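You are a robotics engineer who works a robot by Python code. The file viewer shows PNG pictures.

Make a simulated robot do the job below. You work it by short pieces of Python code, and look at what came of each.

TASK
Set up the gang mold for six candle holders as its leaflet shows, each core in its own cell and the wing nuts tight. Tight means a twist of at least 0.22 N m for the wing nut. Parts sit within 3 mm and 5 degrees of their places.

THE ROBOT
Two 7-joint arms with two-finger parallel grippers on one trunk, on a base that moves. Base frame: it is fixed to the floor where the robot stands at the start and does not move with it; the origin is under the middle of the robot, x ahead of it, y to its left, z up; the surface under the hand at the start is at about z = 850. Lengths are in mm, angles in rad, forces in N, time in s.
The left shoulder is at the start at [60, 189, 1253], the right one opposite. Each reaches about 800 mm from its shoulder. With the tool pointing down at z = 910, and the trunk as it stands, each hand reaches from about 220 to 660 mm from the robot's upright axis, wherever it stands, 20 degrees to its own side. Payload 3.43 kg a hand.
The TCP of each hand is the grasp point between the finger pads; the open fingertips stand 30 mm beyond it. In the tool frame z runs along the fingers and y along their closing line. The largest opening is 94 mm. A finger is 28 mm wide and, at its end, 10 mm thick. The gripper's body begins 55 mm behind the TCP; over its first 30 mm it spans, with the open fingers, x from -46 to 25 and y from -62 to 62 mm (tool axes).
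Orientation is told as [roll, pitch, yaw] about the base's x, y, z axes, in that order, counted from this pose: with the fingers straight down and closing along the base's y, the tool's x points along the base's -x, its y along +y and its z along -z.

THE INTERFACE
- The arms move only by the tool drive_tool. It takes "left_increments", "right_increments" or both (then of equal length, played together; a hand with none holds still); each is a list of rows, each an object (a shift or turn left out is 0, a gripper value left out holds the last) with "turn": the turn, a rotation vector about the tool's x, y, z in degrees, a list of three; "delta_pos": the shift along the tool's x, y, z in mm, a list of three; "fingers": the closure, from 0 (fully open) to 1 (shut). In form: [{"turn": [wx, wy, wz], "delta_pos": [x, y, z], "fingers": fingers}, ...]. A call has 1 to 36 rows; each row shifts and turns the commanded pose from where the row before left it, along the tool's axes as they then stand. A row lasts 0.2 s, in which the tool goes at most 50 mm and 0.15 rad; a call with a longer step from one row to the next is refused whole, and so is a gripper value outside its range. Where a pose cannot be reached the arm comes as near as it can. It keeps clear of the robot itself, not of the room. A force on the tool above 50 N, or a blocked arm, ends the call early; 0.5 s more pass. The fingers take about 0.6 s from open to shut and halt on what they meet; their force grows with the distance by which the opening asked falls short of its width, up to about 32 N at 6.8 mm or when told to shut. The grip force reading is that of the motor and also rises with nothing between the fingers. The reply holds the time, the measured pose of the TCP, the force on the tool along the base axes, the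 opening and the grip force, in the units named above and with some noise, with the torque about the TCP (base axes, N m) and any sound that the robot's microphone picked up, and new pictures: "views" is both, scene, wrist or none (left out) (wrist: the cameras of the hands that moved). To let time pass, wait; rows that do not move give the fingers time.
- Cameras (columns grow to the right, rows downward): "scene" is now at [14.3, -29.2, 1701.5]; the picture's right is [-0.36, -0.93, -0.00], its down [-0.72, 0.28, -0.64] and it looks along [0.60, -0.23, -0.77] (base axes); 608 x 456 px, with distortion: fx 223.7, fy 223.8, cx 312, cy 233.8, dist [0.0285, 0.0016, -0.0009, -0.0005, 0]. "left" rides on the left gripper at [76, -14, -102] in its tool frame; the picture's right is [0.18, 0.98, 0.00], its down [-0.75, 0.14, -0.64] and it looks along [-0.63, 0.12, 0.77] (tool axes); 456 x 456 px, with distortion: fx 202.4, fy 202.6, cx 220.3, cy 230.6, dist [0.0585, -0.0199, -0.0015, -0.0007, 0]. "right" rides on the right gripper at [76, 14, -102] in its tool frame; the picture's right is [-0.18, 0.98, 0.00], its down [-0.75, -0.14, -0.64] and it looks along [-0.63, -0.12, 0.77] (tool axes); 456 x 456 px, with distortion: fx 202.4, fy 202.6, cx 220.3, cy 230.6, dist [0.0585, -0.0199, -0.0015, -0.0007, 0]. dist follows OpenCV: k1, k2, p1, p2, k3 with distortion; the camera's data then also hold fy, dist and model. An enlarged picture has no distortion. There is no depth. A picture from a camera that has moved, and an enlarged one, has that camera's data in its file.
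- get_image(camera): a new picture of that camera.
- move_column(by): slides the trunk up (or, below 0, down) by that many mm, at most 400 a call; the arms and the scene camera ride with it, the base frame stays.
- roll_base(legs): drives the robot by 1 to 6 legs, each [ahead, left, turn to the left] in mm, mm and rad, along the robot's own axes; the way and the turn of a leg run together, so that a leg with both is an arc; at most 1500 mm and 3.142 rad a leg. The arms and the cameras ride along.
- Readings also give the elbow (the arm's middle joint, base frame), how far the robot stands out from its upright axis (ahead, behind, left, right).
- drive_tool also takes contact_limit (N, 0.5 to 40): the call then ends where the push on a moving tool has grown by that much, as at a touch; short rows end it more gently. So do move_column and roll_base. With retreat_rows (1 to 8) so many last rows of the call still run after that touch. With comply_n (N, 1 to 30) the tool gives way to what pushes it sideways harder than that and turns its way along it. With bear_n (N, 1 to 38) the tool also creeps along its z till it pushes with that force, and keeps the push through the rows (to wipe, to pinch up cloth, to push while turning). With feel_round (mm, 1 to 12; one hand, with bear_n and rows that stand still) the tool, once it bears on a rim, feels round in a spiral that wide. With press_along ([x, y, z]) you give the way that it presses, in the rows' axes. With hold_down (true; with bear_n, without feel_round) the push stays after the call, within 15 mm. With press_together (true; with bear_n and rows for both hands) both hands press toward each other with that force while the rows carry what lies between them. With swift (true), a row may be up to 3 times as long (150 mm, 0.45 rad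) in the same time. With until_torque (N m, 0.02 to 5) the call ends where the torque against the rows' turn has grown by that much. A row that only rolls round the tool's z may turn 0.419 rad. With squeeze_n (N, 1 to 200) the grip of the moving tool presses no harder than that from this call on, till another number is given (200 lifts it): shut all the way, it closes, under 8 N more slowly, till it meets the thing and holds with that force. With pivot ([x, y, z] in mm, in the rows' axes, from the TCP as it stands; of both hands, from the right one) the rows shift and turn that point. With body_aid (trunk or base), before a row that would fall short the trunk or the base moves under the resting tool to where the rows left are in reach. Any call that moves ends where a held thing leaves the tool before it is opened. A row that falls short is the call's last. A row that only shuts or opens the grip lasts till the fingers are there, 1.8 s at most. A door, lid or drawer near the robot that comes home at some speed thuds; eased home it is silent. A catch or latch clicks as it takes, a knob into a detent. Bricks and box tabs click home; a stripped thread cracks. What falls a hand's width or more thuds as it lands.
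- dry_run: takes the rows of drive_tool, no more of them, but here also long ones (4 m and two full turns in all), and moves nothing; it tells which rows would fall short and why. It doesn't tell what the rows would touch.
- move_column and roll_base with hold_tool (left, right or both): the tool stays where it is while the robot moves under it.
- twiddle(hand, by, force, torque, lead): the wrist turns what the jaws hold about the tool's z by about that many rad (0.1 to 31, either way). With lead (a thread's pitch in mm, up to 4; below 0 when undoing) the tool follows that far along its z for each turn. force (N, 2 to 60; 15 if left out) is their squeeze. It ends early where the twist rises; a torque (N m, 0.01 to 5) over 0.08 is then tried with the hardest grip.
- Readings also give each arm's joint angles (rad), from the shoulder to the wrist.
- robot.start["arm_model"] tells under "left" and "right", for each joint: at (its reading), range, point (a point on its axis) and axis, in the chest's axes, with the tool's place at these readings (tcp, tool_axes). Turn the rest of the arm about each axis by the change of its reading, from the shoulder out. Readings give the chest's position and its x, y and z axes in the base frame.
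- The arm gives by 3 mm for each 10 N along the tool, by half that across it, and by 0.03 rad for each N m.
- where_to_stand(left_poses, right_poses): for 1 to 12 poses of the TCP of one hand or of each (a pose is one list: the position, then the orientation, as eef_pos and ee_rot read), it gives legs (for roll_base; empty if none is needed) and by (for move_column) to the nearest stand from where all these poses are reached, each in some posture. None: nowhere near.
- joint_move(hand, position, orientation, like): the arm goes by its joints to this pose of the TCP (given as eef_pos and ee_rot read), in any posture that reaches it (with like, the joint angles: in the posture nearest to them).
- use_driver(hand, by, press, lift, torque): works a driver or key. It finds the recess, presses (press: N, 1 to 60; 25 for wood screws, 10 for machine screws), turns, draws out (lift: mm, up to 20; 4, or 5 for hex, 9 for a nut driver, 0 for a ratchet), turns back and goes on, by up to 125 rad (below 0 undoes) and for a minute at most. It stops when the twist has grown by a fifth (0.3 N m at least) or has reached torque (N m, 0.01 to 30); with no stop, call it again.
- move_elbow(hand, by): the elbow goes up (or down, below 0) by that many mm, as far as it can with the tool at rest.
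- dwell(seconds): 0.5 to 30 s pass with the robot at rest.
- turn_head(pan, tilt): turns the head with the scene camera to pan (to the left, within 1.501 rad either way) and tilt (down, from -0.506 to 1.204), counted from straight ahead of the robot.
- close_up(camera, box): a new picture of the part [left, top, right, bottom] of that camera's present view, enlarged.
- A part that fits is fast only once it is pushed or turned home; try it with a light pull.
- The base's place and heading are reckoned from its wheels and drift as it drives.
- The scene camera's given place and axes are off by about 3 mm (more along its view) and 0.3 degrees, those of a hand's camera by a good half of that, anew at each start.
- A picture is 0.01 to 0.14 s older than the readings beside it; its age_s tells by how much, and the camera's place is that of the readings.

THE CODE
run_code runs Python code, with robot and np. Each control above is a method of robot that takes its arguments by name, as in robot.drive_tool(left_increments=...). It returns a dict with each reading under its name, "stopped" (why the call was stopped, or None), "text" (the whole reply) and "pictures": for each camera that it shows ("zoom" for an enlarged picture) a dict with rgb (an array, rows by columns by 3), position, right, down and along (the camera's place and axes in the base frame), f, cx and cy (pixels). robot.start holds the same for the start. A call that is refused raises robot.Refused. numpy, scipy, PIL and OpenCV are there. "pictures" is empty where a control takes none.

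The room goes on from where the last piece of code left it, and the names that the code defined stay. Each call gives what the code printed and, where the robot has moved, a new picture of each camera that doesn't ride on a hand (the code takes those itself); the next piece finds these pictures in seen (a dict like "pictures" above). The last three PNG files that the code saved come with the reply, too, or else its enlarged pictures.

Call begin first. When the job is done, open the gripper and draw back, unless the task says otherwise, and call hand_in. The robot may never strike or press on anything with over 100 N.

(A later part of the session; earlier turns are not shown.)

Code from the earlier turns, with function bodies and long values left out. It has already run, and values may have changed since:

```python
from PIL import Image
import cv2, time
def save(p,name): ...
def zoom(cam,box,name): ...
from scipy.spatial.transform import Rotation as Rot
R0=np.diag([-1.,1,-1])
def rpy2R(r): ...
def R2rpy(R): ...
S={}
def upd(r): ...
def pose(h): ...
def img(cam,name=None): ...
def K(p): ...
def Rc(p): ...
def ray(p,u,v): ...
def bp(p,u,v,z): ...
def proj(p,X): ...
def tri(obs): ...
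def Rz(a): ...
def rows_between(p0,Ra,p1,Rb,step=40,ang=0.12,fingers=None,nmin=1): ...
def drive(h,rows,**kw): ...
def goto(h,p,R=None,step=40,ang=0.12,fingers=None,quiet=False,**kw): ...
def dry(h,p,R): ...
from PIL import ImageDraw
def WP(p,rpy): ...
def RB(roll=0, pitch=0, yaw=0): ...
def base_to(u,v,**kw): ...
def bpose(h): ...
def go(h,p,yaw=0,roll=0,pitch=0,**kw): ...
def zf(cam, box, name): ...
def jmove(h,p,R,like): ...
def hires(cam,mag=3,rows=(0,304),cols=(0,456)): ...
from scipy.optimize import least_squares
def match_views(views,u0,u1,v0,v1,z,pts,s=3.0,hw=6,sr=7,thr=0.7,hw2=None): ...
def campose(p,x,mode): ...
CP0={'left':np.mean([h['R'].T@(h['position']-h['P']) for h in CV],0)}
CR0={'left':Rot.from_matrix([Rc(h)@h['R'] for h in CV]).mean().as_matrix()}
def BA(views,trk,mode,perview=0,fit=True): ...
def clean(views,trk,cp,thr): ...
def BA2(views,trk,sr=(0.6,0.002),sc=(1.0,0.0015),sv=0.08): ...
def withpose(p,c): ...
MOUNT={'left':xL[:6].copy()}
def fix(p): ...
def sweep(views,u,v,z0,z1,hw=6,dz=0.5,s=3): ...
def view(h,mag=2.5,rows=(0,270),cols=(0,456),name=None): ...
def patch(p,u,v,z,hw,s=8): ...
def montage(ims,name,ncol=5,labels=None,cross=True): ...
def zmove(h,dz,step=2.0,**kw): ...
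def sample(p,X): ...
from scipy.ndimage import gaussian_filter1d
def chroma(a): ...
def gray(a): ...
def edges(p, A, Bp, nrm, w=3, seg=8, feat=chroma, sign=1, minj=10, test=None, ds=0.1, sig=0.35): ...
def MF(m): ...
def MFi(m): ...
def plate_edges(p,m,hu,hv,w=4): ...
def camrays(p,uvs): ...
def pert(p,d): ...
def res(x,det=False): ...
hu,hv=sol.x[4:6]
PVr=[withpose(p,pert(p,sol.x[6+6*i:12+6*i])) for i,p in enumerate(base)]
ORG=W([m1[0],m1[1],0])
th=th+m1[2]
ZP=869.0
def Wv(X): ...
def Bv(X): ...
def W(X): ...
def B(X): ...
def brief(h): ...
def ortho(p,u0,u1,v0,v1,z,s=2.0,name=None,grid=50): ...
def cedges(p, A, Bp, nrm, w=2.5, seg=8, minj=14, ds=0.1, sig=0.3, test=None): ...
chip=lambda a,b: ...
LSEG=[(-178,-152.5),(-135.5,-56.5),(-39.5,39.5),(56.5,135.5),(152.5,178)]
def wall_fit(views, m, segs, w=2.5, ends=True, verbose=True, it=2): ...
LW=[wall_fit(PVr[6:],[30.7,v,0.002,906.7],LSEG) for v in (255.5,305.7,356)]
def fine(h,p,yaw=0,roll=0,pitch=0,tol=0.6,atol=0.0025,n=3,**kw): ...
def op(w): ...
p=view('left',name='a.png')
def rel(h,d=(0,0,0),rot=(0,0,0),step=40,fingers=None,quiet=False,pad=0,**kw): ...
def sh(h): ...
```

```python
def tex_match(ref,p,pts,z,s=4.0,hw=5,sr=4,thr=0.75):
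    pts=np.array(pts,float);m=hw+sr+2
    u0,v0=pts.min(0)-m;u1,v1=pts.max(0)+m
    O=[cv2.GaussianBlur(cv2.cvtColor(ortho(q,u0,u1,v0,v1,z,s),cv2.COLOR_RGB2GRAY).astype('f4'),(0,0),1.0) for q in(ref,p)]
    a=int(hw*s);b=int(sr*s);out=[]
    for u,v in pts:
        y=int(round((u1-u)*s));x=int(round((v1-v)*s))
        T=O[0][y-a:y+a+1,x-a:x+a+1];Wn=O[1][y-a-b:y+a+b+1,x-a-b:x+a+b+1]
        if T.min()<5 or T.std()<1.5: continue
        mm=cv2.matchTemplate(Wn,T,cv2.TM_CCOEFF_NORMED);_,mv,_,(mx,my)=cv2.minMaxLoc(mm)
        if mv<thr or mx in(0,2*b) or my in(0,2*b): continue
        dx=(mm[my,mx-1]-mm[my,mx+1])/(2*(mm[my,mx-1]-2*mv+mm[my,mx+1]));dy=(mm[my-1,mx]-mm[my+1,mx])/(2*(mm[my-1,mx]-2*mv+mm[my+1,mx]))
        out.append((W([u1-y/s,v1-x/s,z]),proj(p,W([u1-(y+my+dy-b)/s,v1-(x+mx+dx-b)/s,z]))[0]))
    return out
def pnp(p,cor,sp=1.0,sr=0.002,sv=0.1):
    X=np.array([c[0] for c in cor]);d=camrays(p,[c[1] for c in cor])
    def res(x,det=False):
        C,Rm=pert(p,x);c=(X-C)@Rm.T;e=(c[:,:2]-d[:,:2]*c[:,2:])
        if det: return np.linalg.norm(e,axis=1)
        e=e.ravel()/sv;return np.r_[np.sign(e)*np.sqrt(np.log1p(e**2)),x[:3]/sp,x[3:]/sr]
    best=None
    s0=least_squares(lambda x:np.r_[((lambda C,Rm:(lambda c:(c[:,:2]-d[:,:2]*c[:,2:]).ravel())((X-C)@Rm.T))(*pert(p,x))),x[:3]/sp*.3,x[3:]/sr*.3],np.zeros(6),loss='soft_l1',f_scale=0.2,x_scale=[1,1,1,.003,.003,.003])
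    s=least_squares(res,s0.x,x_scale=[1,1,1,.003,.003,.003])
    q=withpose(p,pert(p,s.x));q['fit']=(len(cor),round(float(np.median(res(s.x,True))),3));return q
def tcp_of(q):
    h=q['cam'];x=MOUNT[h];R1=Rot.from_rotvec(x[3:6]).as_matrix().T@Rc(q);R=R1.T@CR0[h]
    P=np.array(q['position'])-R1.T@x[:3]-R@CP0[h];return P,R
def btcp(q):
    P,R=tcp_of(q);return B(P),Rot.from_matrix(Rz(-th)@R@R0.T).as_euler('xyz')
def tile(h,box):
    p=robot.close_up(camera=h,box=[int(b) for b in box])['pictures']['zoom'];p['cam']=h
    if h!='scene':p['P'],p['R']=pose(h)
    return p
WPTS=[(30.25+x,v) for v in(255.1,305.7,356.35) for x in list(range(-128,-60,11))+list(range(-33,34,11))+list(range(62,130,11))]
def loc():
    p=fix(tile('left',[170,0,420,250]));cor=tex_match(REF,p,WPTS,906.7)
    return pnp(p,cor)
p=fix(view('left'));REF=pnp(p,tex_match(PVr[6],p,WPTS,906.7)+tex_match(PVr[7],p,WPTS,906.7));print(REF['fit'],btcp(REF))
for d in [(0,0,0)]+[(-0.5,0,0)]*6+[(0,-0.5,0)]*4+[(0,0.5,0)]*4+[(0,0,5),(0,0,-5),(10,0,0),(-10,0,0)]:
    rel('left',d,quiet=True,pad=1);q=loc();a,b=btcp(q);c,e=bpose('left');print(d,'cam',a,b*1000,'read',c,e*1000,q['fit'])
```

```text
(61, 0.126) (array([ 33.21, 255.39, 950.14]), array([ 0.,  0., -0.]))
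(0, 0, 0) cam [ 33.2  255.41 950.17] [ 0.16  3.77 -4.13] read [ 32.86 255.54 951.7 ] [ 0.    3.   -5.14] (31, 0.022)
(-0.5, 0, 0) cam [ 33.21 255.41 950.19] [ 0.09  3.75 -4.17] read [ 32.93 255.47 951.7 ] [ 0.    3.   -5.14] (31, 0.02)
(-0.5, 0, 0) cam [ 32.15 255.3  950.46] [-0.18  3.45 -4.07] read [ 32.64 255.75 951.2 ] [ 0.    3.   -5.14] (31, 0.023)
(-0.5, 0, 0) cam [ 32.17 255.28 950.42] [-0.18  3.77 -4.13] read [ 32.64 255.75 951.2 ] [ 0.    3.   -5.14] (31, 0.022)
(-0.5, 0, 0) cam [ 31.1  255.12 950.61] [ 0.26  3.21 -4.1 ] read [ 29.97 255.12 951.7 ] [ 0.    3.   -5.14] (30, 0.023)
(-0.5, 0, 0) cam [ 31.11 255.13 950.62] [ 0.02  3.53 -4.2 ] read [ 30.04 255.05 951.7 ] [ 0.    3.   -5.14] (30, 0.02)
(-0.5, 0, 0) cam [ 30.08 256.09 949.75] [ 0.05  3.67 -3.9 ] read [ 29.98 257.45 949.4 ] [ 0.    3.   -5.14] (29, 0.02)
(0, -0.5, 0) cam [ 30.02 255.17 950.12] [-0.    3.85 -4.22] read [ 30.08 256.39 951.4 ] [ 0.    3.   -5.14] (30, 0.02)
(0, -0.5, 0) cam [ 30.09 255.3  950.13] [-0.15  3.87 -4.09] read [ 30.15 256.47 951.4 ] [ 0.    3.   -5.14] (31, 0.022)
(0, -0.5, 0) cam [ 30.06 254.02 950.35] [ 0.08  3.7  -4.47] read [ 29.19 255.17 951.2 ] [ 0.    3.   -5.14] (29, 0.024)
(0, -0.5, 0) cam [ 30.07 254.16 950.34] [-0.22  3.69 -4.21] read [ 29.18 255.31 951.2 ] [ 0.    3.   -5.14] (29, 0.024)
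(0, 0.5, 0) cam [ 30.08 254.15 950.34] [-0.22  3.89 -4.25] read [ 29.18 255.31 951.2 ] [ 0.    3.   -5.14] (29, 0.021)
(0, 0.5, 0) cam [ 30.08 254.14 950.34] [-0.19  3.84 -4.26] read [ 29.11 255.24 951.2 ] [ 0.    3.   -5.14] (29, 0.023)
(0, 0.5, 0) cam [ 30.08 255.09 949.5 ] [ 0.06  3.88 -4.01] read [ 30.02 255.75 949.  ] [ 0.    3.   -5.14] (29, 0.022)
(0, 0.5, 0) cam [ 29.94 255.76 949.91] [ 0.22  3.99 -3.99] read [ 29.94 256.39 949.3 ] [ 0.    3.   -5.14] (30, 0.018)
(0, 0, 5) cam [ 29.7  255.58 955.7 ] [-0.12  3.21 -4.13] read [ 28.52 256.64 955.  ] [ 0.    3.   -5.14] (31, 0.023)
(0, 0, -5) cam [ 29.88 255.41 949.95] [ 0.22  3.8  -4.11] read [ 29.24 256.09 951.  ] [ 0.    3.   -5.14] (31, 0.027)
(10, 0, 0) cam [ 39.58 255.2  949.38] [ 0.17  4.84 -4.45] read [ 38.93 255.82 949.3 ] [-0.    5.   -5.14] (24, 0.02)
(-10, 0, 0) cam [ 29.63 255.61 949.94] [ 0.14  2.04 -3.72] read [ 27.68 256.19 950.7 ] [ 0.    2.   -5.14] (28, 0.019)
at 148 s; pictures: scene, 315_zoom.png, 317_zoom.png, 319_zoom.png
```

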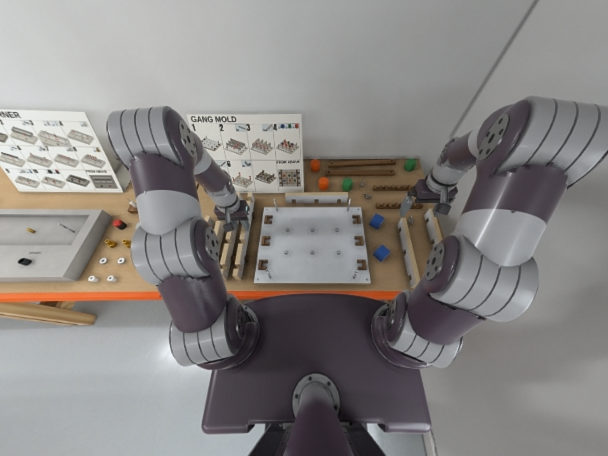

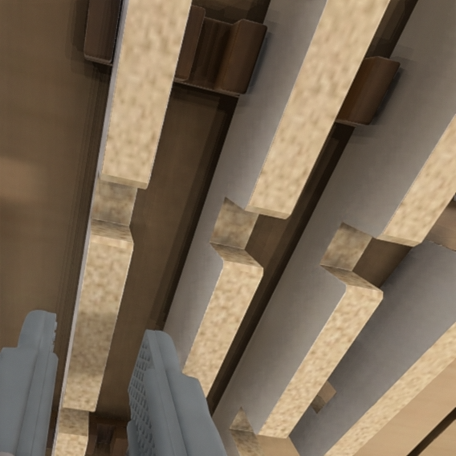

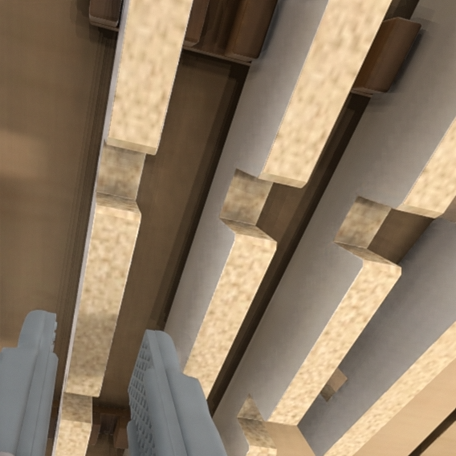

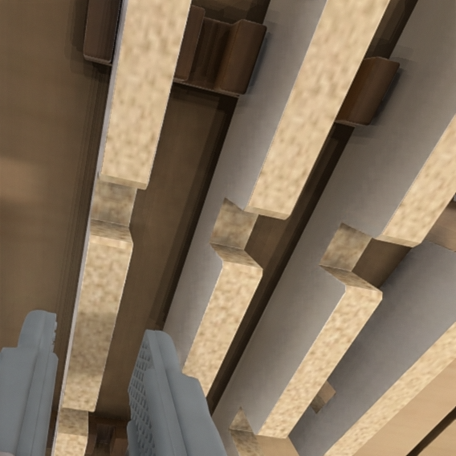

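```python
CMD={}
def sync(h): CMD[h]=pose(h)
def mv(h,p,yaw=None,roll=0,pitch=0,R=None,step=40,ang=0.12,fingers=None,quiet=False,pad=0,nmin=1,**kw):
    P0,Ra=CMD[h];P1=W(p);Rb=R if R is not None else (Ra if yaw is None else RB(roll,pitch,yaw))
    rows=rows_between(P0,Ra,P1,Rb,step,ang,fingers,nmin)+[{}]*pad
    for i in range(0,len(rows),36):
        r=drive(h,rows[i:i+36],**kw)
        if r['stopped']: break
    if r['stopped']:
        Pm,Rm=pose(h);d=P1-P0;L=np.linalg.norm(d)
        if L>0.5 and np.linalg.norm(Rot.from_matrix(Ra.T@Rb).as_rotvec())<0.02 and 'line' in r['stopped']:
            CMD[h]=(P0+d/L*np.clip((Pm-P0)@d/L,0,L),Ra)
        else: CMD[h]=(Pm,Rm)
    else:
        CMD[h]=(P1,Rb);Pm,Rm=pose(h)
        if np.linalg.norm(Pm-P1)>4 or np.linalg.norm(Rot.from_matrix(Rm.T@Rb).as_rotvec())>0.015: print('!! deviation',Bv(Pm-P1),Bv(Rot.from_matrix(Rm@Rb.T).as_rotvec())*1000)
    if not quiet or r['stopped']: brief(h)
    return r
def cmd(h):
    P,R=CMD[h];return B(P),Rot.from_matrix(Rz(-th)@R@R0.T).as_euler('xyz')
def jsync(h,p,yaw=0,roll=0,pitch=0,like=None):
    R=RB(roll,pitch,yaw);jmove(h,p,R,S[h+'_joint angles'] if like is None else like);CMD[h]=(W(p),R)
jsync('left',[30.25,255.1,960])
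def rep():
    q=loc();a,b=btcp(q);c,e=cmd('left');r_,re=bpose('left');print('cam-cmd',a-c,(b-e)*1000,'read-cmd',r_-c,(re-e)*1000)
rep()
for y in (0.03,-0.03,0.012,-0.012,0.1):
    mv('left',[30.25,255.1,960],y,quiet=True);mv('left',[30.25,255.1,950],0,quiet=True,pad=1);print(y,end=' ');rep()
for y in (0.03,-0.03):
    mv('left',[35,260,960],y,y,y,quiet=True);mv('left',[30.25,255.1,950],0,quiet=True,pad=1);print(y,end=' ');rep()
Image.new('RGB',(8,8)).save('a.png')
```

```text
left uvz [ 29.83 255.11 959.4 ] rpy [0.0, 0.003, -0.0051] F [-0.3   0.84  0.1 ] T [-0.    0.01  0.02] w 32.0 g 0.1 stop None
[0.192, 0.648, 0.138, 1.922, -0.002, 0.436, -0.204]
cam-cmd [ 1.13 -0.64 -0.09] [ 0.44  2.59 -4.34] read-cmd [-0.42  0.01 -0.6 ] [ 0.    3.   -5.14]
0.03 cam-cmd [ 0.65 -1.04 -0.74] [ 0.31  0.05 -0.57] read-cmd [-0.12 -0.83  0.9 ] [-1.    0.   -0.14]
-0.03 cam-cmd [ 0.42 -0.06 -1.26] [ 0.39  1.89 -0.4 ] read-cmd [-0.14 -0.12 -1.2 ] [-2.    2.   -3.14]
0.012 cam-cmd [ 0.94 -0.56 -0.65] [ 0.65  4.14 -0.7 ] read-cmd [0.14 0.03 1.5 ] [-0.    5.   -1.14]
-0.012 cam-cmd [ 1.37 -0.17 -0.9 ] [ 1.06  6.19 -0.47] read-cmd [0.83 0.89 0.6 ] [ 2.    7.   -2.14]
0.1 cam-cmd [ 0.82 -0.99 -0.58] [2.25 3.3  1.26] read-cmd [-0.2  -0.33 -0.8 ] [2.   3.   1.86]
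0.03 cam-cmd [ 0.99 -0.81 -0.59] [-1.7   1.4  -0.31] read-cmd [0.7  0.18 0.6 ] [-3.    2.   -2.14]
-0.03 cam-cmd [ 1.61 -0.75 -0.27] [-0.85 -4.19  0.45] read-cmd [ 1.92 -0.29  0.9 ] [ 1.   -3.    1.86]
at 158 s; pictures: scene, a.png
```

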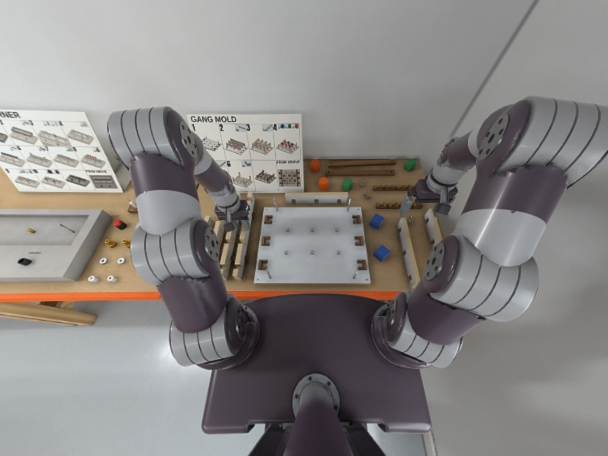

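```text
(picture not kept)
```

```python
mv('left',[29.5,255.5,945],0.02,quiet=True)
mv('left',[29.5,255.5,935],0,quiet=True)
mv('left',[29.5,255.5,902],0,step=8,contact_limit=6)
q=loc();print(btcp(q),q['fit'])
r=drive('left',[{'fingers':op(19)},{'fingers':op(19)}]);brief('left')
r=drive('left',[{'fingers':1.0},{},{}]);brief('left')
p=view('left',name='a.png');G0=p
```

```text
left uvz [ 30.1 255.4 902. ] rpy [-0.002, 0.001, 0.0009] F [-0.21  0.07  0.5 ] T [-0.01 -0.01  0.01] w 32.0 g 0.0 stop None
(array([ 30.33, 255.05, 900.54]), array([-0.,  0.,  0.])) (14, 0.033)
left uvz [ 29.89 255.19 902.1 ] rpy [0.001, 0.001, -0.0001] F [-0.29  0.42  0.  ] T [-0.03 -0.03 -0.02] w 20.4 g 4.6 stop None
left uvz [ 29.89 255.47 902.1 ] rpy [0.001, 0.001, -0.0001] F [ 0.08 -0.21 -0.2 ] T [0.03 0.25 0.05] w 20.0 g 31.2 stop None
at 163 s; pictures: scene, a.png
```

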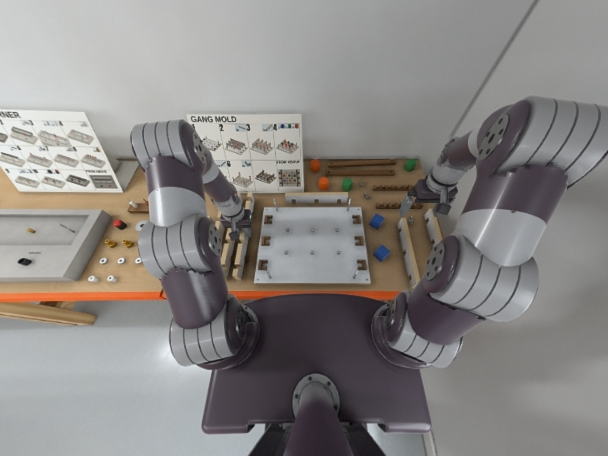

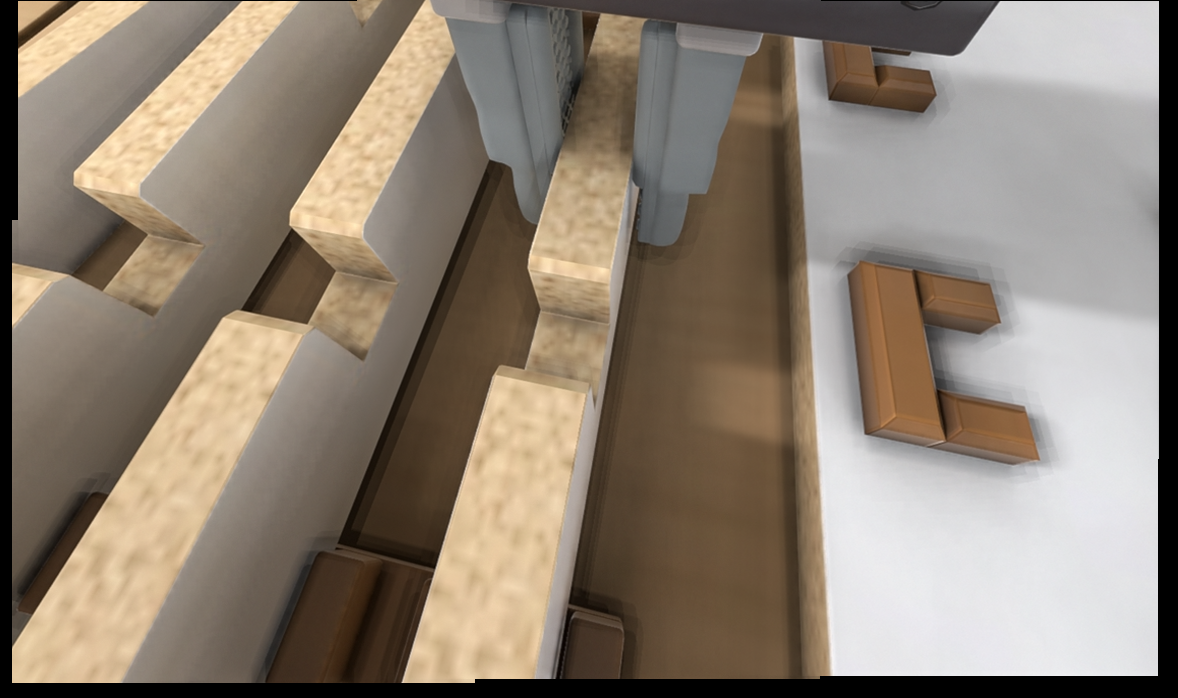

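```python
zf('left',[195,235,275,315],'a.png')
ps=img('scene');c=proj(ps,W([30,255,900]))[0];print(c)
zoom('scene',[c[0]-50,c[1]-38,c[0]+50,c[1]+38],'b.png')
upd(robot.dwell(seconds=1));brief('left')
```

```text
[241.64 231.09]
left uvz [ 29.89 255.47 902.2 ] rpy [0.001, 0.001, -0.0001] F [ 0.14  0.14 -0.3 ] T [-0.02 -0.05 -0.03] w 20.0 g 31.2 stop None
at 164 s; pictures: scene, a.png, b.png
```

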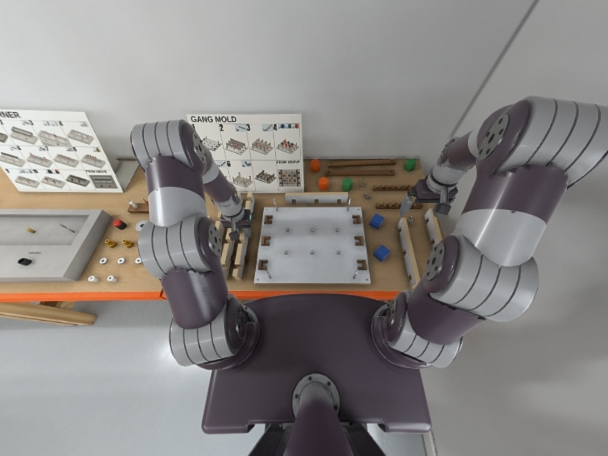

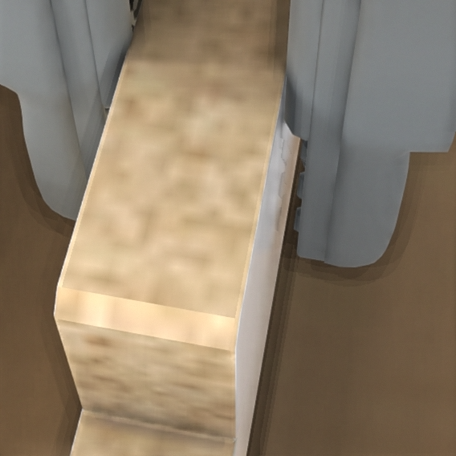

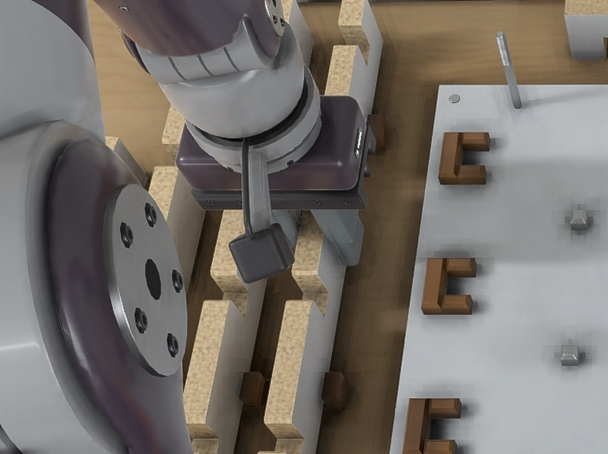

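```python
mv('left',[29.5,255.5,925],0,step=5,contact_limit=12)
mv('left',[29.5,255.5,1025],0,step=20,pad=2)
p=view('left',name='a.png');G1=p
```

```text
left uvz [ 31.15 255.78 924.  ] rpy [0.001, 0.003, -0.0001] F [-0.77 -0.37 -1.  ] T [ 0.03 -0.01 -0.02] w 20.0 g 31.3 stop None
left uvz [  29.11  255.66 1024.1 ] rpy [0.001, 0.003, -0.0001] F [ 0.27  0.57 -2.1 ] T [0.01 0.02 0.05] w 20.0 g 31.5 stop None
at 167 s; pictures: scene, a.png
```

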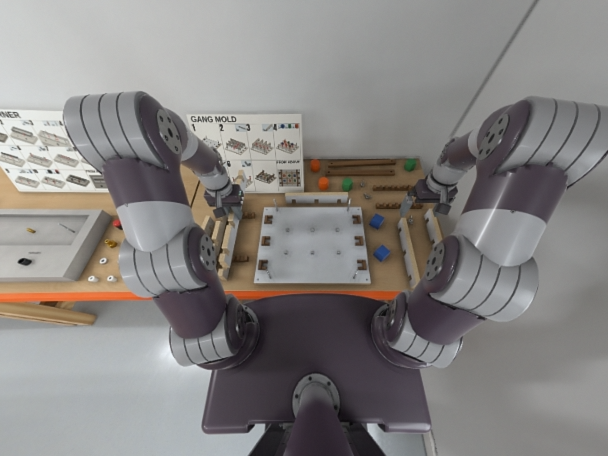

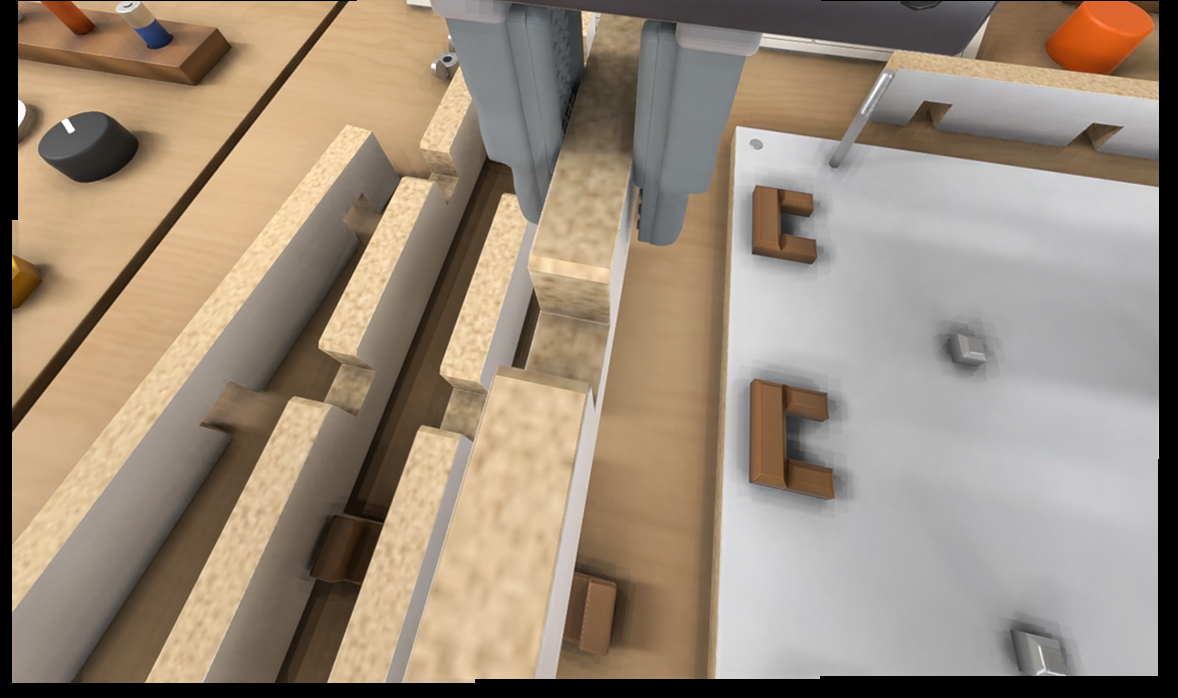

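```python
def plate_pnp(p,w=3.5,sp=1.0,sr=0.002,it=2,extra=None):
    q=p
    for k in range(it):
        e=[]
        for ax,sg in((0,1),(0,-1),(1,1),(1,-1)):
            if ax==0: A,Bq,n=[sg*hu,-hv+4,ZP],[sg*hu,hv-4,ZP],[sg,0,0]
            else: A,Bq,n=[-hu+4,sg*hv,ZP],[hu-4,sg*hv,ZP],[0,sg,0]
            for X in edges(q,W(A),W(Bq),Wv(n),w=w if k==0 else 1.5,seg=10,feat=gray,sign=-1,minj=12,test=lambda a,b:gray(a)>115 and chroma(a)<10 and chroma(b)>14):
                e.append((ax,sg,proj(q,X)[0]))
        if len(e)<4: q=dict(p,fit='none');return q
        d=camrays(p,[x[2] for x in e]);ax=np.array([x[0] for x in e]);sg=np.array([x[1] for x in e]);hh=np.where(ax==0,hu,hv)
        def res(x,det=False):
            C,Rm=pert(p,x);w_=d@Rm;X=C+w_*((ZP-C[2])/w_[:,2])[:,None];Y=(X-ORG)@Rz(th)
            r=Y[np.arange(len(e)),ax]*sg-hh
            if det: return r
            return np.r_[r/0.15,x[:3]/sp,x[3:]/sr]
        s=least_squares(res,np.zeros(6),loss='soft_l1',x_scale=[1,1,1,.003,.003,.003])
        q=withpose(p,pert(p,s.x));q['fit']=({k_:int(((ax==k_[0])&(sg==k_[1])).sum()) for k_ in((0,1),(0,-1),(1,1),(1,-1))},round(float(np.median(np.abs(res(s.x,True)))),3))
    return q
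def cmdfix(p):
    P,R=CMD[p['cam']];a=campose(dict(p,P=P,R=R),MOUNT[p['cam']],'read');b=fix(p)
    return withpose(p,(0.6*a[0]+0.4*np.array(b['position']),Rc(b)))
def Tcam(q):
    T=np.eye(4);T[:3,:3]=Rz(-th)@Rc(q).T;T[:3,3]=B(q['position']);return T
def Tm(m):
    T=np.eye(4);T[:3,:3]=Rz(m[2]);T[:3,3]=[m[0],m[1],m[3]];return T
def showT(T): return T[:3,3],Rot.from_matrix(T[:3,:3]).as_euler('xyz')*1000
def inhand(pic,prior,m,refs,xs):
    pts=[(MF(m)([x,y,0])) for x in xs for y in(-2.5,2.5)];pts=[B(X)[:2] for X in pts]
    q=withpose(pic,(prior['position'],Rc(prior)))
    cor=sum([tex_match(r_,q,pts,m[3],hw=4,sr=3,thr=0.7) for r_ in refs],[])
    q=pnp(q,cor,sp=0.7,sr=0.003);print('inhand fit',q['fit']);return np.linalg.inv(Tcam(q))@Tm(m)
Q0c=q  # camera located at the grasp
XS=[-84,-78,-72,-66,-62,-34,-28,-22,-16]
TW=inhand(G1,Q0c,LW[0],[REF,PVr[6]],XS);print('shift in hand',showT(Tcam(Q0c)@TW),LW[0])
mv('left',[20,120,1025],0)
mv('left',[20,100,1025],-np.pi/2+0.02)
mv('left',[96,0,1025],-np.pi/2,pad=1);print(S['left_joint angles'])
p=view('left',name='a.png');q=plate_pnp(cmdfix(p));print(q['fit'],btcp(q));print(showT(Tcam(q)@TW))
```

```text
inhand fit (32, 0.062)
shift in hand (array([ 30.44, 255.51, 906.67]), array([ 0.36, -0.57,  0.3 ])) [ 30.25 255.09  -0.   906.7 ]
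left uvz [  20.64  119.17 1024.4 ] rpy [0.001, 0.003, -0.0001] F [-0.28 -0.01 -1.7 ] T [ 0.    0.   -0.01] w 20.0 g 31.1 stop None
left uvz [  20.08  100.76 1024.1 ] rpy [-0.001, 0.001, -1.5461] F [-0.08  0.35 -1.8 ] T [ 0.02 -0.01  0.01] w 20.0 g 31.3 stop None
left uvz [  95.24   -0.53 1025.1 ] rpy [0.001, -0.004, -1.5701] F [ 0.27  0.43 -2.3 ] T [-0.03 -0.02  0.01] w 20.0 g 31.0 stop None
[-0.401, 0.744, 0.052, 1.506, 0.0, 0.836, -1.178]
({(0, 1): 18, (0, -1): 13, (1, 1): 0, (1, -1): 11}, 0.019) (array([  95.93,   -1.53, 1025.15]), array([ 0.  , -0.  , -1.57]))
(array([  96.38,   -1.63, 1031.29]), array([    2.22,    -2.32, -1569.59]))
at 174 s; pictures: scene, a.png
```

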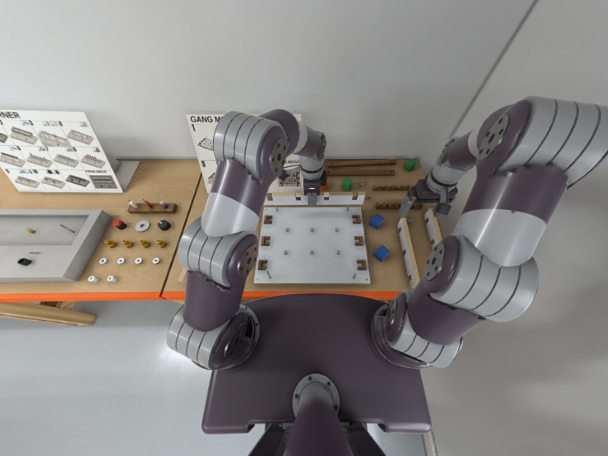

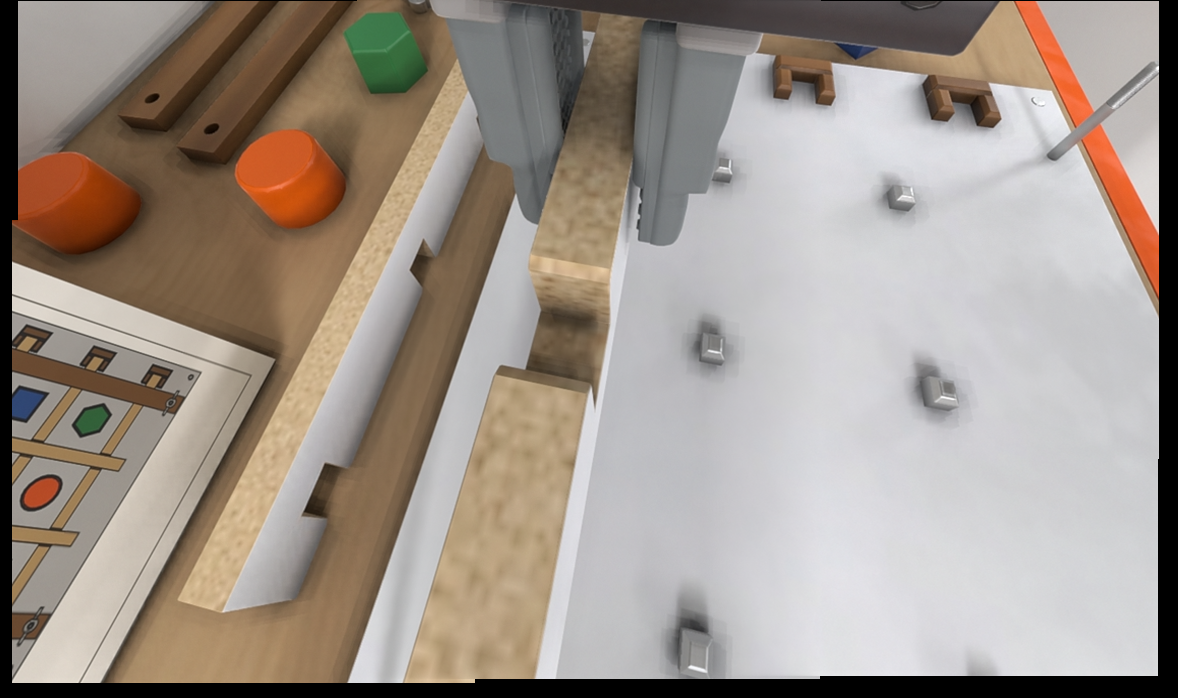

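```python
ims=[patch(PVr[4],u,175,880,25,5) for u in(96,0,-96)]+[patch(PVr[3],u,-175,880,25,5) for u in(96,0,-96)]
montage(ims,'a.png',3)
mv('left',[96,0.7,938],-np.pi/2,step=15,pad=1)
p=view('left');q2=plate_pnp(cmdfix(p));print(q2['fit'],btcp(q2));print(showT(Tcam(q2)@TW))
PG=[(48,96),(48,0),(48,-96),(-48,96),(-48,0),(-48,-96)]
montage([patch(x,u,v,881,10,9) for x in(PVr[2],PVr[4],q,q2) for u,v in PG],'b.png',6)
ps=img('scene');c=proj(ps,W([96,0,900]))[0]
zoom('scene',[c[0]-62,c[1]-46,c[0]+62,c[1]+46],'c.png');
```

```text
left uvz [ 97.56   0.02 938.7 ] rpy [0.001, -0.004, -1.5701] F [-0.4  -1.14 -1.7 ] T [-0.01  0.01 -0.02] w 20.0 g 31.3 stop None
({(0, 1): 15, (0, -1): 0, (1, 1): 0, (1, -1): 0}, 0.007) (array([ 97.2 ,   0.3 , 938.52]), array([ 0.  , -0.  , -1.57]))
(array([ 97.65,   0.21, 944.66]), array([    2.47,    -4.72, -1570.95]))
at 176 s; pictures: scene, a.png, b.png, c.png
```

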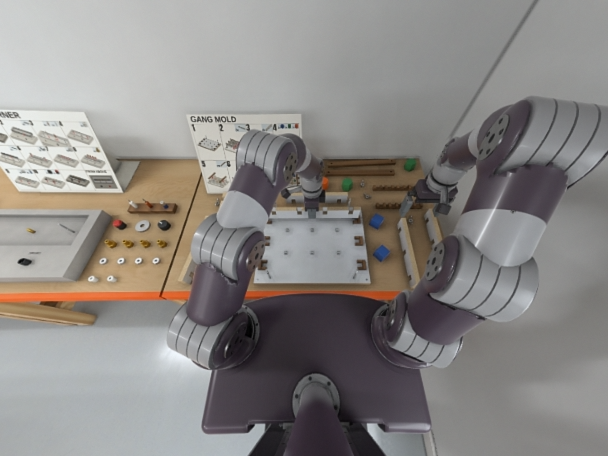

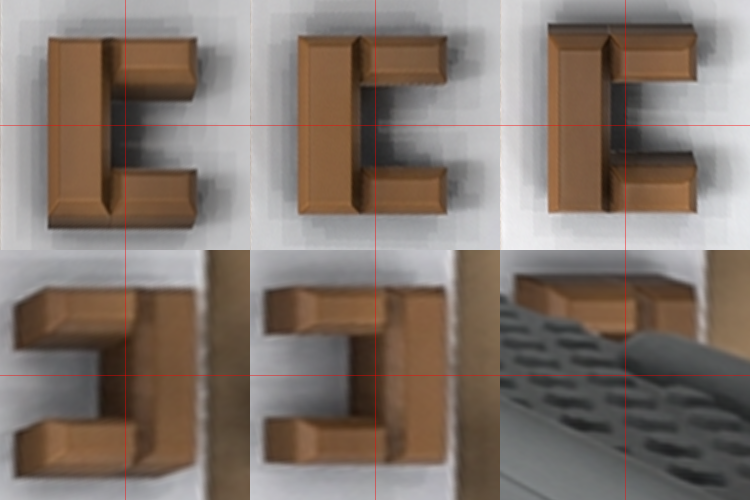

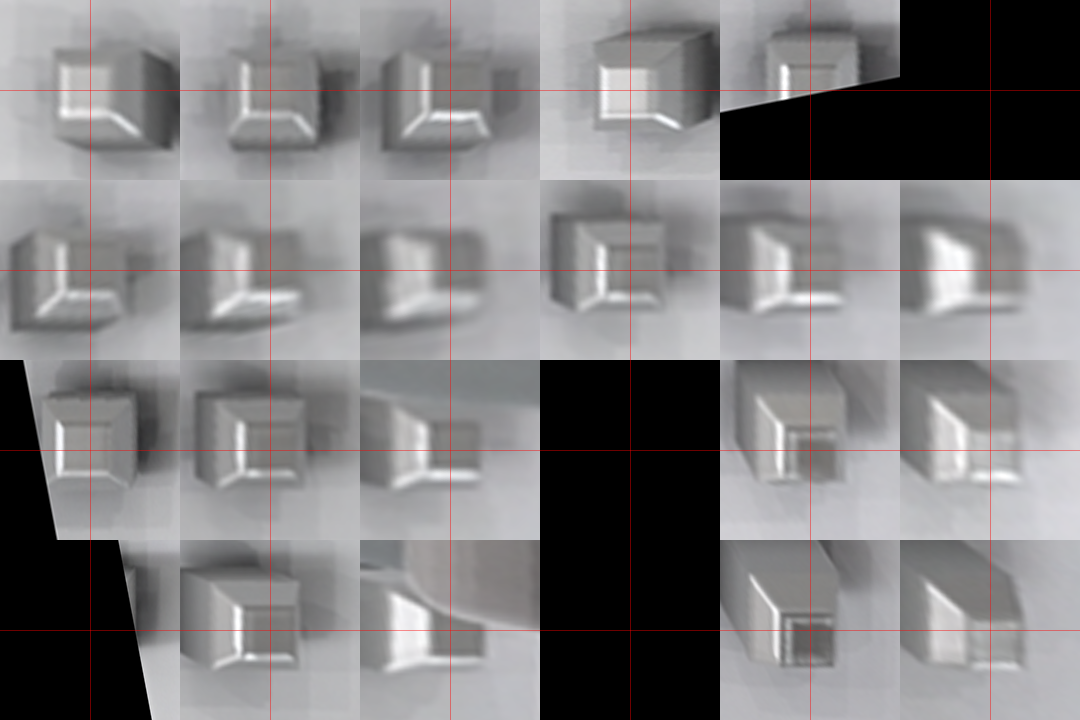

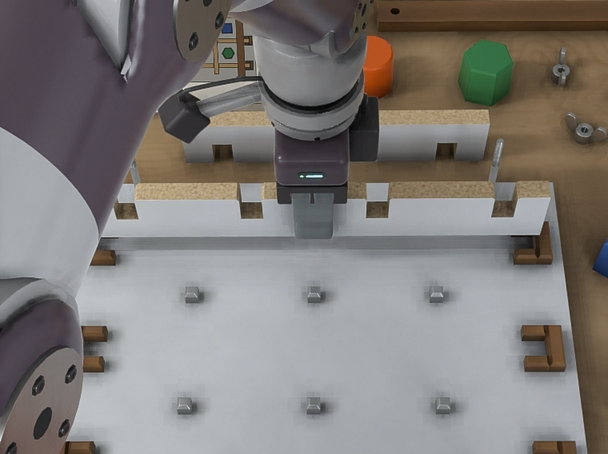

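```python
mv('left',[94.7,0.5,932],-np.pi/2,step=6,pad=1)
p=fix(tile('left',[0,0,300,300]));p=cmdfix(p);q2=plate_pnp(p);print(q2['fit'],showT(Tcam(q2)@TW))
r=mv('left',[94.7,0.5,905],-np.pi/2,step=1.5,contact_limit=6)
upd(robot.dwell(seconds=0.5));brief('left')
p=cmdfix(tile('left',[0,0,300,300]));q2=plate_pnp(p);print(q2['fit'],showT(Tcam(q2)@TW))
ps=img('scene');c=proj(ps,W([96,0,900]))[0]
zoom('scene',[c[0]-62,c[1]-46,c[0]+62,c[1]+46],'c.png');
```

```text
left uvz [ 96.24  -1.07 931.4 ] rpy [0.001, -0.004, -1.5701] F [ 0.22 -0.49 -1.9 ] T [ 0.02 -0.01 -0.05] w 20.0 g 31.3 stop None
({(0, 1): 6, (0, -1): 0, (1, 1): 0, (1, -1): 2}, 0.031) (array([ 96.17,  -0.28, 937.89]), array([    2.95,    -5.38, -1570.83]))
left uvz [ 95.55   1.25 917.1 ] rpy [0.0, -0.007, -1.5711] F [ 0.78  2.99 -0.5 ] T [ 0.02 -0.06  0.01] w 20.0 g 31.8 stop stopped in row 13 (left hand): the force on the tool changed by as much as was asked; the commanded pose now lies on the row's line, as far along as the tool got
left uvz [ 95.55   1.25 917.4 ] rpy [0.0, -0.005, -1.5711] F [0.26 4.18 0.1 ] T [-0.24 -0.01  0.02] w 20.0 g 31.4 stop None
({(0, 1): 4, (0, -1): 0, (1, 1): 0, (1, -1): 2}, 0.027) (array([ 95.99,   0.23, 924.39]), array([    1.92,    -9.34, -1570.77]))
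at 181 s; pictures: scene, c.png
```

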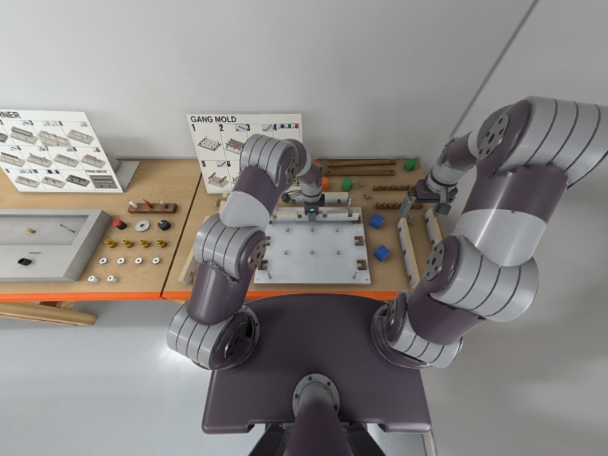

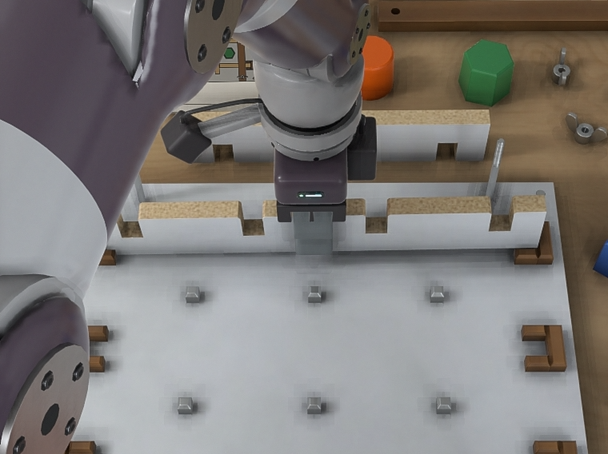

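```python
c,_=cmd('left');print(c)
mv('left',[94.7,1.3,c[2]-1.5],-np.pi/2,pad=2)
r=mv('left',[94.7,1.3,905],-np.pi/2,step=1.0,contact_limit=8)
upd(robot.dwell(seconds=0.5));brief('left')
p=cmdfix(tile('left',[0,0,300,300]));q2=plate_pnp(p);print(q2['fit'],showT(Tcam(q2)@TW))
ps=img('scene');c=proj(ps,W([96,0,900]))[0]
zoom('scene',[c[0]-62,c[1]-46,c[0]+62,c[1]+46],'c.png');
```

```text
[ 94.7   0.5 917.1]
left uvz [ 95.62   1.32 917.1 ] rpy [0.0, -0.005, -1.5711] F [-0.14  3.04  2.1 ] T [-0.27 -0.01 -0.03] w 20.0 g 31.7 stop None
left uvz [ 95.61   1.6  916.8 ] rpy [0.0, -0.003, -1.5701] F [0.06 3.4  0.  ] T [-0.12  0.03  0.09] w 20.0 g 30.4 stop stopped in row 4 (left hand): the force on the tool changed by as much as was asked; the commanded pose now lies on the row's line, as far along as the tool got
left uvz [ 95.68   1.54 916.8 ] rpy [0.0, -0.001, -1.5701] F [ 0.42  3.05 -0.4 ] T [-0.11  0.02  0.01] w 20.0 g 31.2 stop None
({(0, 1): 4, (0, -1): 0, (1, 1): 0, (1, -1): 1}, 0.007) (array([ 96.16,   0.75, 923.7 ]), array([    1.47,    -5.19, -1568.94]))
at 183 s; pictures: scene, c.png
```

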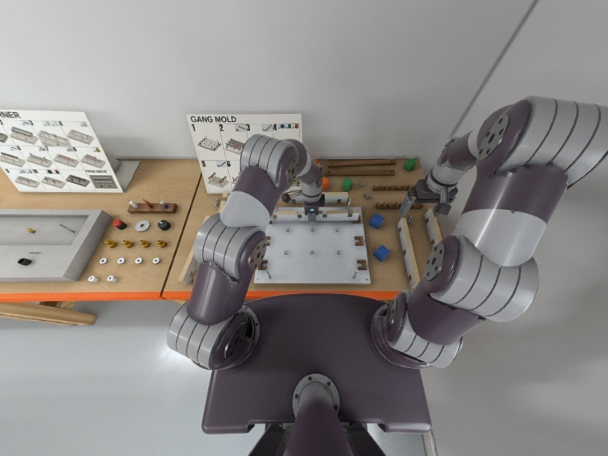

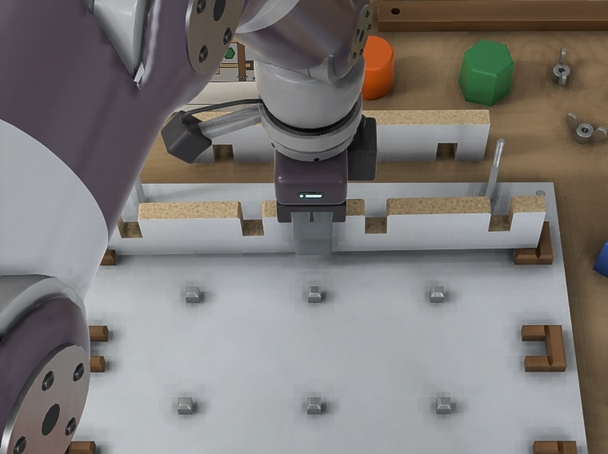

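```python
def grip(h,f,n=2,**kw):
    r=drive(h,[{'fingers':float(f)}]+[{}]*(n-1),**kw);brief(h);return r
grip('left',op(34))
c,_=cmd('left')
mv('left',[c[0],c[1],990],step=15)
mv('left',[30,120,1010],0,pad=1)
p=view('left',name='a.png');q=plate_pnp(cmdfix(p));print(q['fit'],btcp(q))
def vortho(p,A,Bq,z0,z1,s=4,name=None):
    A=np.array(A,float);Bq=np.array(Bq,float);L=np.linalg.norm(Bq-A);ts=np.arange(0,L,1/s)/L;zs=z1-np.arange(int((z1-z0)*s))/s
    X=np.zeros((len(zs),len(ts),3));X[...,:2]=A+ts[None,:,None]*(Bq-A);X[...,2]=zs[:,None]
    o=sample(p,X@Rz(th).T+ORG).astype('u1')
    if name:
        im=Image.fromarray(o);d=ImageDraw.Draw(im,'RGBA')
        for z in np.arange(np.ceil(z0/10)*10,z1,10): d.line([(0,(z1-z)*s),(o.shape[1],(z1-z)*s)],fill=(0,255,255,70));d.text((2,(z1-z)*s-11),'%d'%z,fill=(255,0,0,255))
        im.save(name)
    return o
vortho(q,(88,200),(88,-20),855,935,5,'b.png');
```

```text
left uvz [ 94.79   0.45 918.1 ] rpy [-0.001, -0.001, -1.5701] F [-1.48 -0.11 -0.5 ] T [-0.01 -0.   -0.02] w 34.0 g 0.0 stop None
left uvz [ 94.41   1.65 992.  ] rpy [0.0, -0.001, -1.5701] F [-0.77 -0.37  0.8 ] T [ 0.01  0.   -0.03] w 34.0 g 0.1 stop None
left uvz [  30.32  119.46 1011.5 ] rpy [-0.003, 0.005, 0.0049] F [ 0.64 -0.06  0.6 ] T [-0.01 -0.   -0.04] w 34.0 g 0.0 stop None
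({(0, 1): 26, (0, -1): 0, (1, 1): 19, (1, -1): 0}, 0.018) (array([  31.18,  119.56, 1011.3 ]), array([-0.,  0.,  0.]))
at 190 s; pictures: scene, a.png, b.png
```

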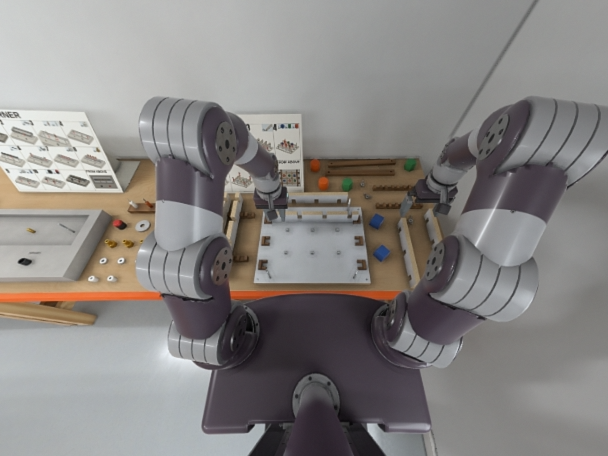

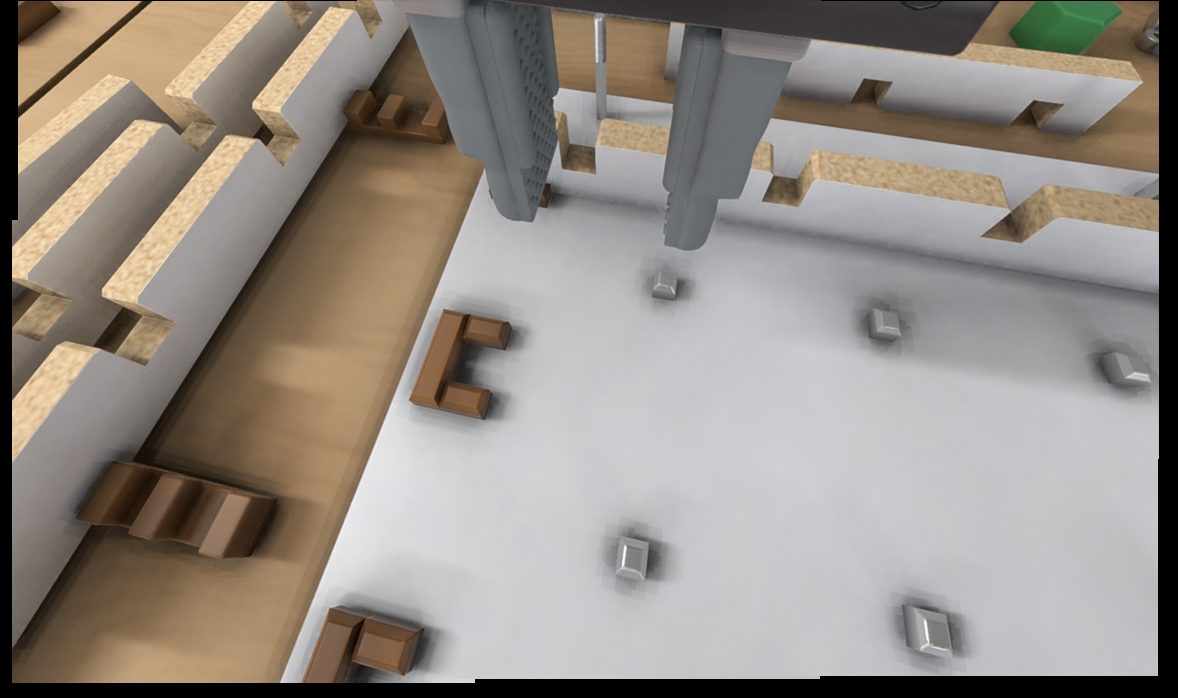

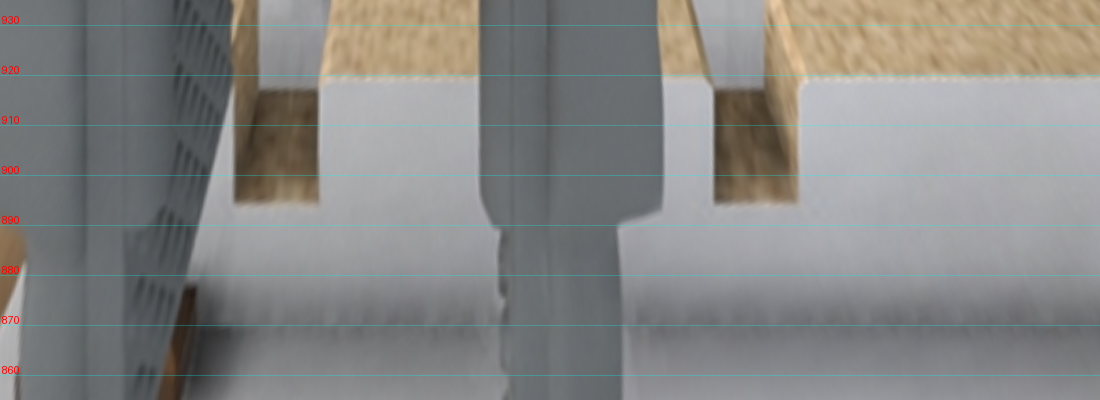

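```python
TW2=inhand(q2,Q0c,LW[0],[REF,PVr[6]],XS);print(showT(Tcam(Q0c)@TW2))
Image.fromarray(q2['rgb'][::-1,::-1]).save('a.png')
print(wall_fit([q],[96,0,-np.pi/2,919.5],LSEG))
ortho(q2,70,130,-40,100,919.5,6,'b.png',grid=10);
```

```text
inhand fit (32, 0.086)
(array([ 30.33, 255.53, 906.12]), array([ 0.06, -2.97,  2.32]))
wall [95.93  1.66] -1.5704 extra half w,l [-0.21  0.23] n 35 5 res [0.02 0.05]
[ 95.93   1.66  -1.57 919.5 ]
at 190 s; pictures: a.png, b.png
```

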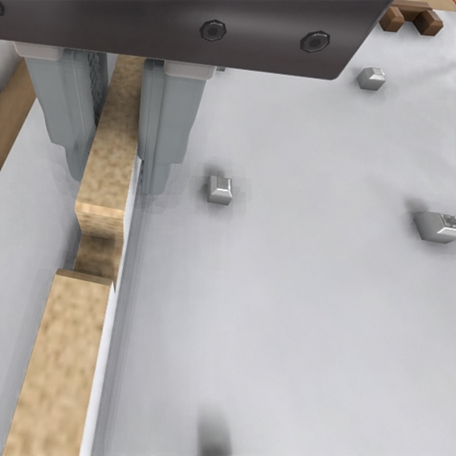

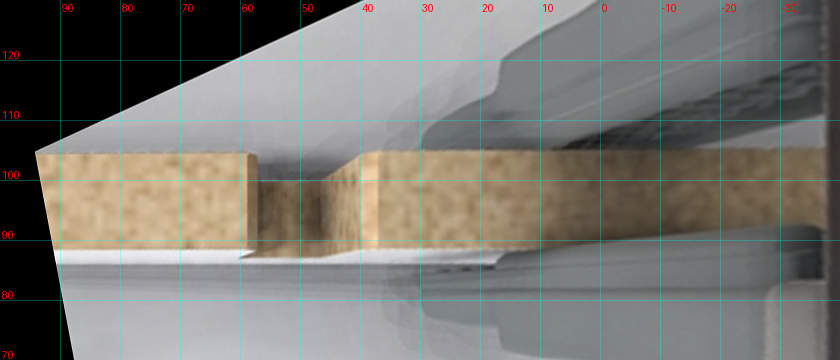

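```python
old=np.array(Image.open('c.png'))
mv('left',[29.5,306.1,1000],0.02,fingers=op(32))
ps=img('scene');c=proj(ps,W([96,0,900]))[0]
new=zoom('scene',[c[0]-62,c[1]-46,c[0]+62,c[1]+46],'b.png')
Image.fromarray(np.hstack([cv2.resize(a[170:300,400:580],None,fx=3,fy=3,interpolation=cv2.INTER_CUBIC) for a in(old,new['rgb'])])).save('a.png')
```

```text
left uvz [  29.12  306.38 1000.5 ] rpy [0.0, 0.003, 0.0209] F [-0.57 -0.01  0.2 ] T [ 0.03 -0.01  0.03] w 32.6 g 0.0 stop None
at 192 s; pictures: scene, b.png, a.png
```

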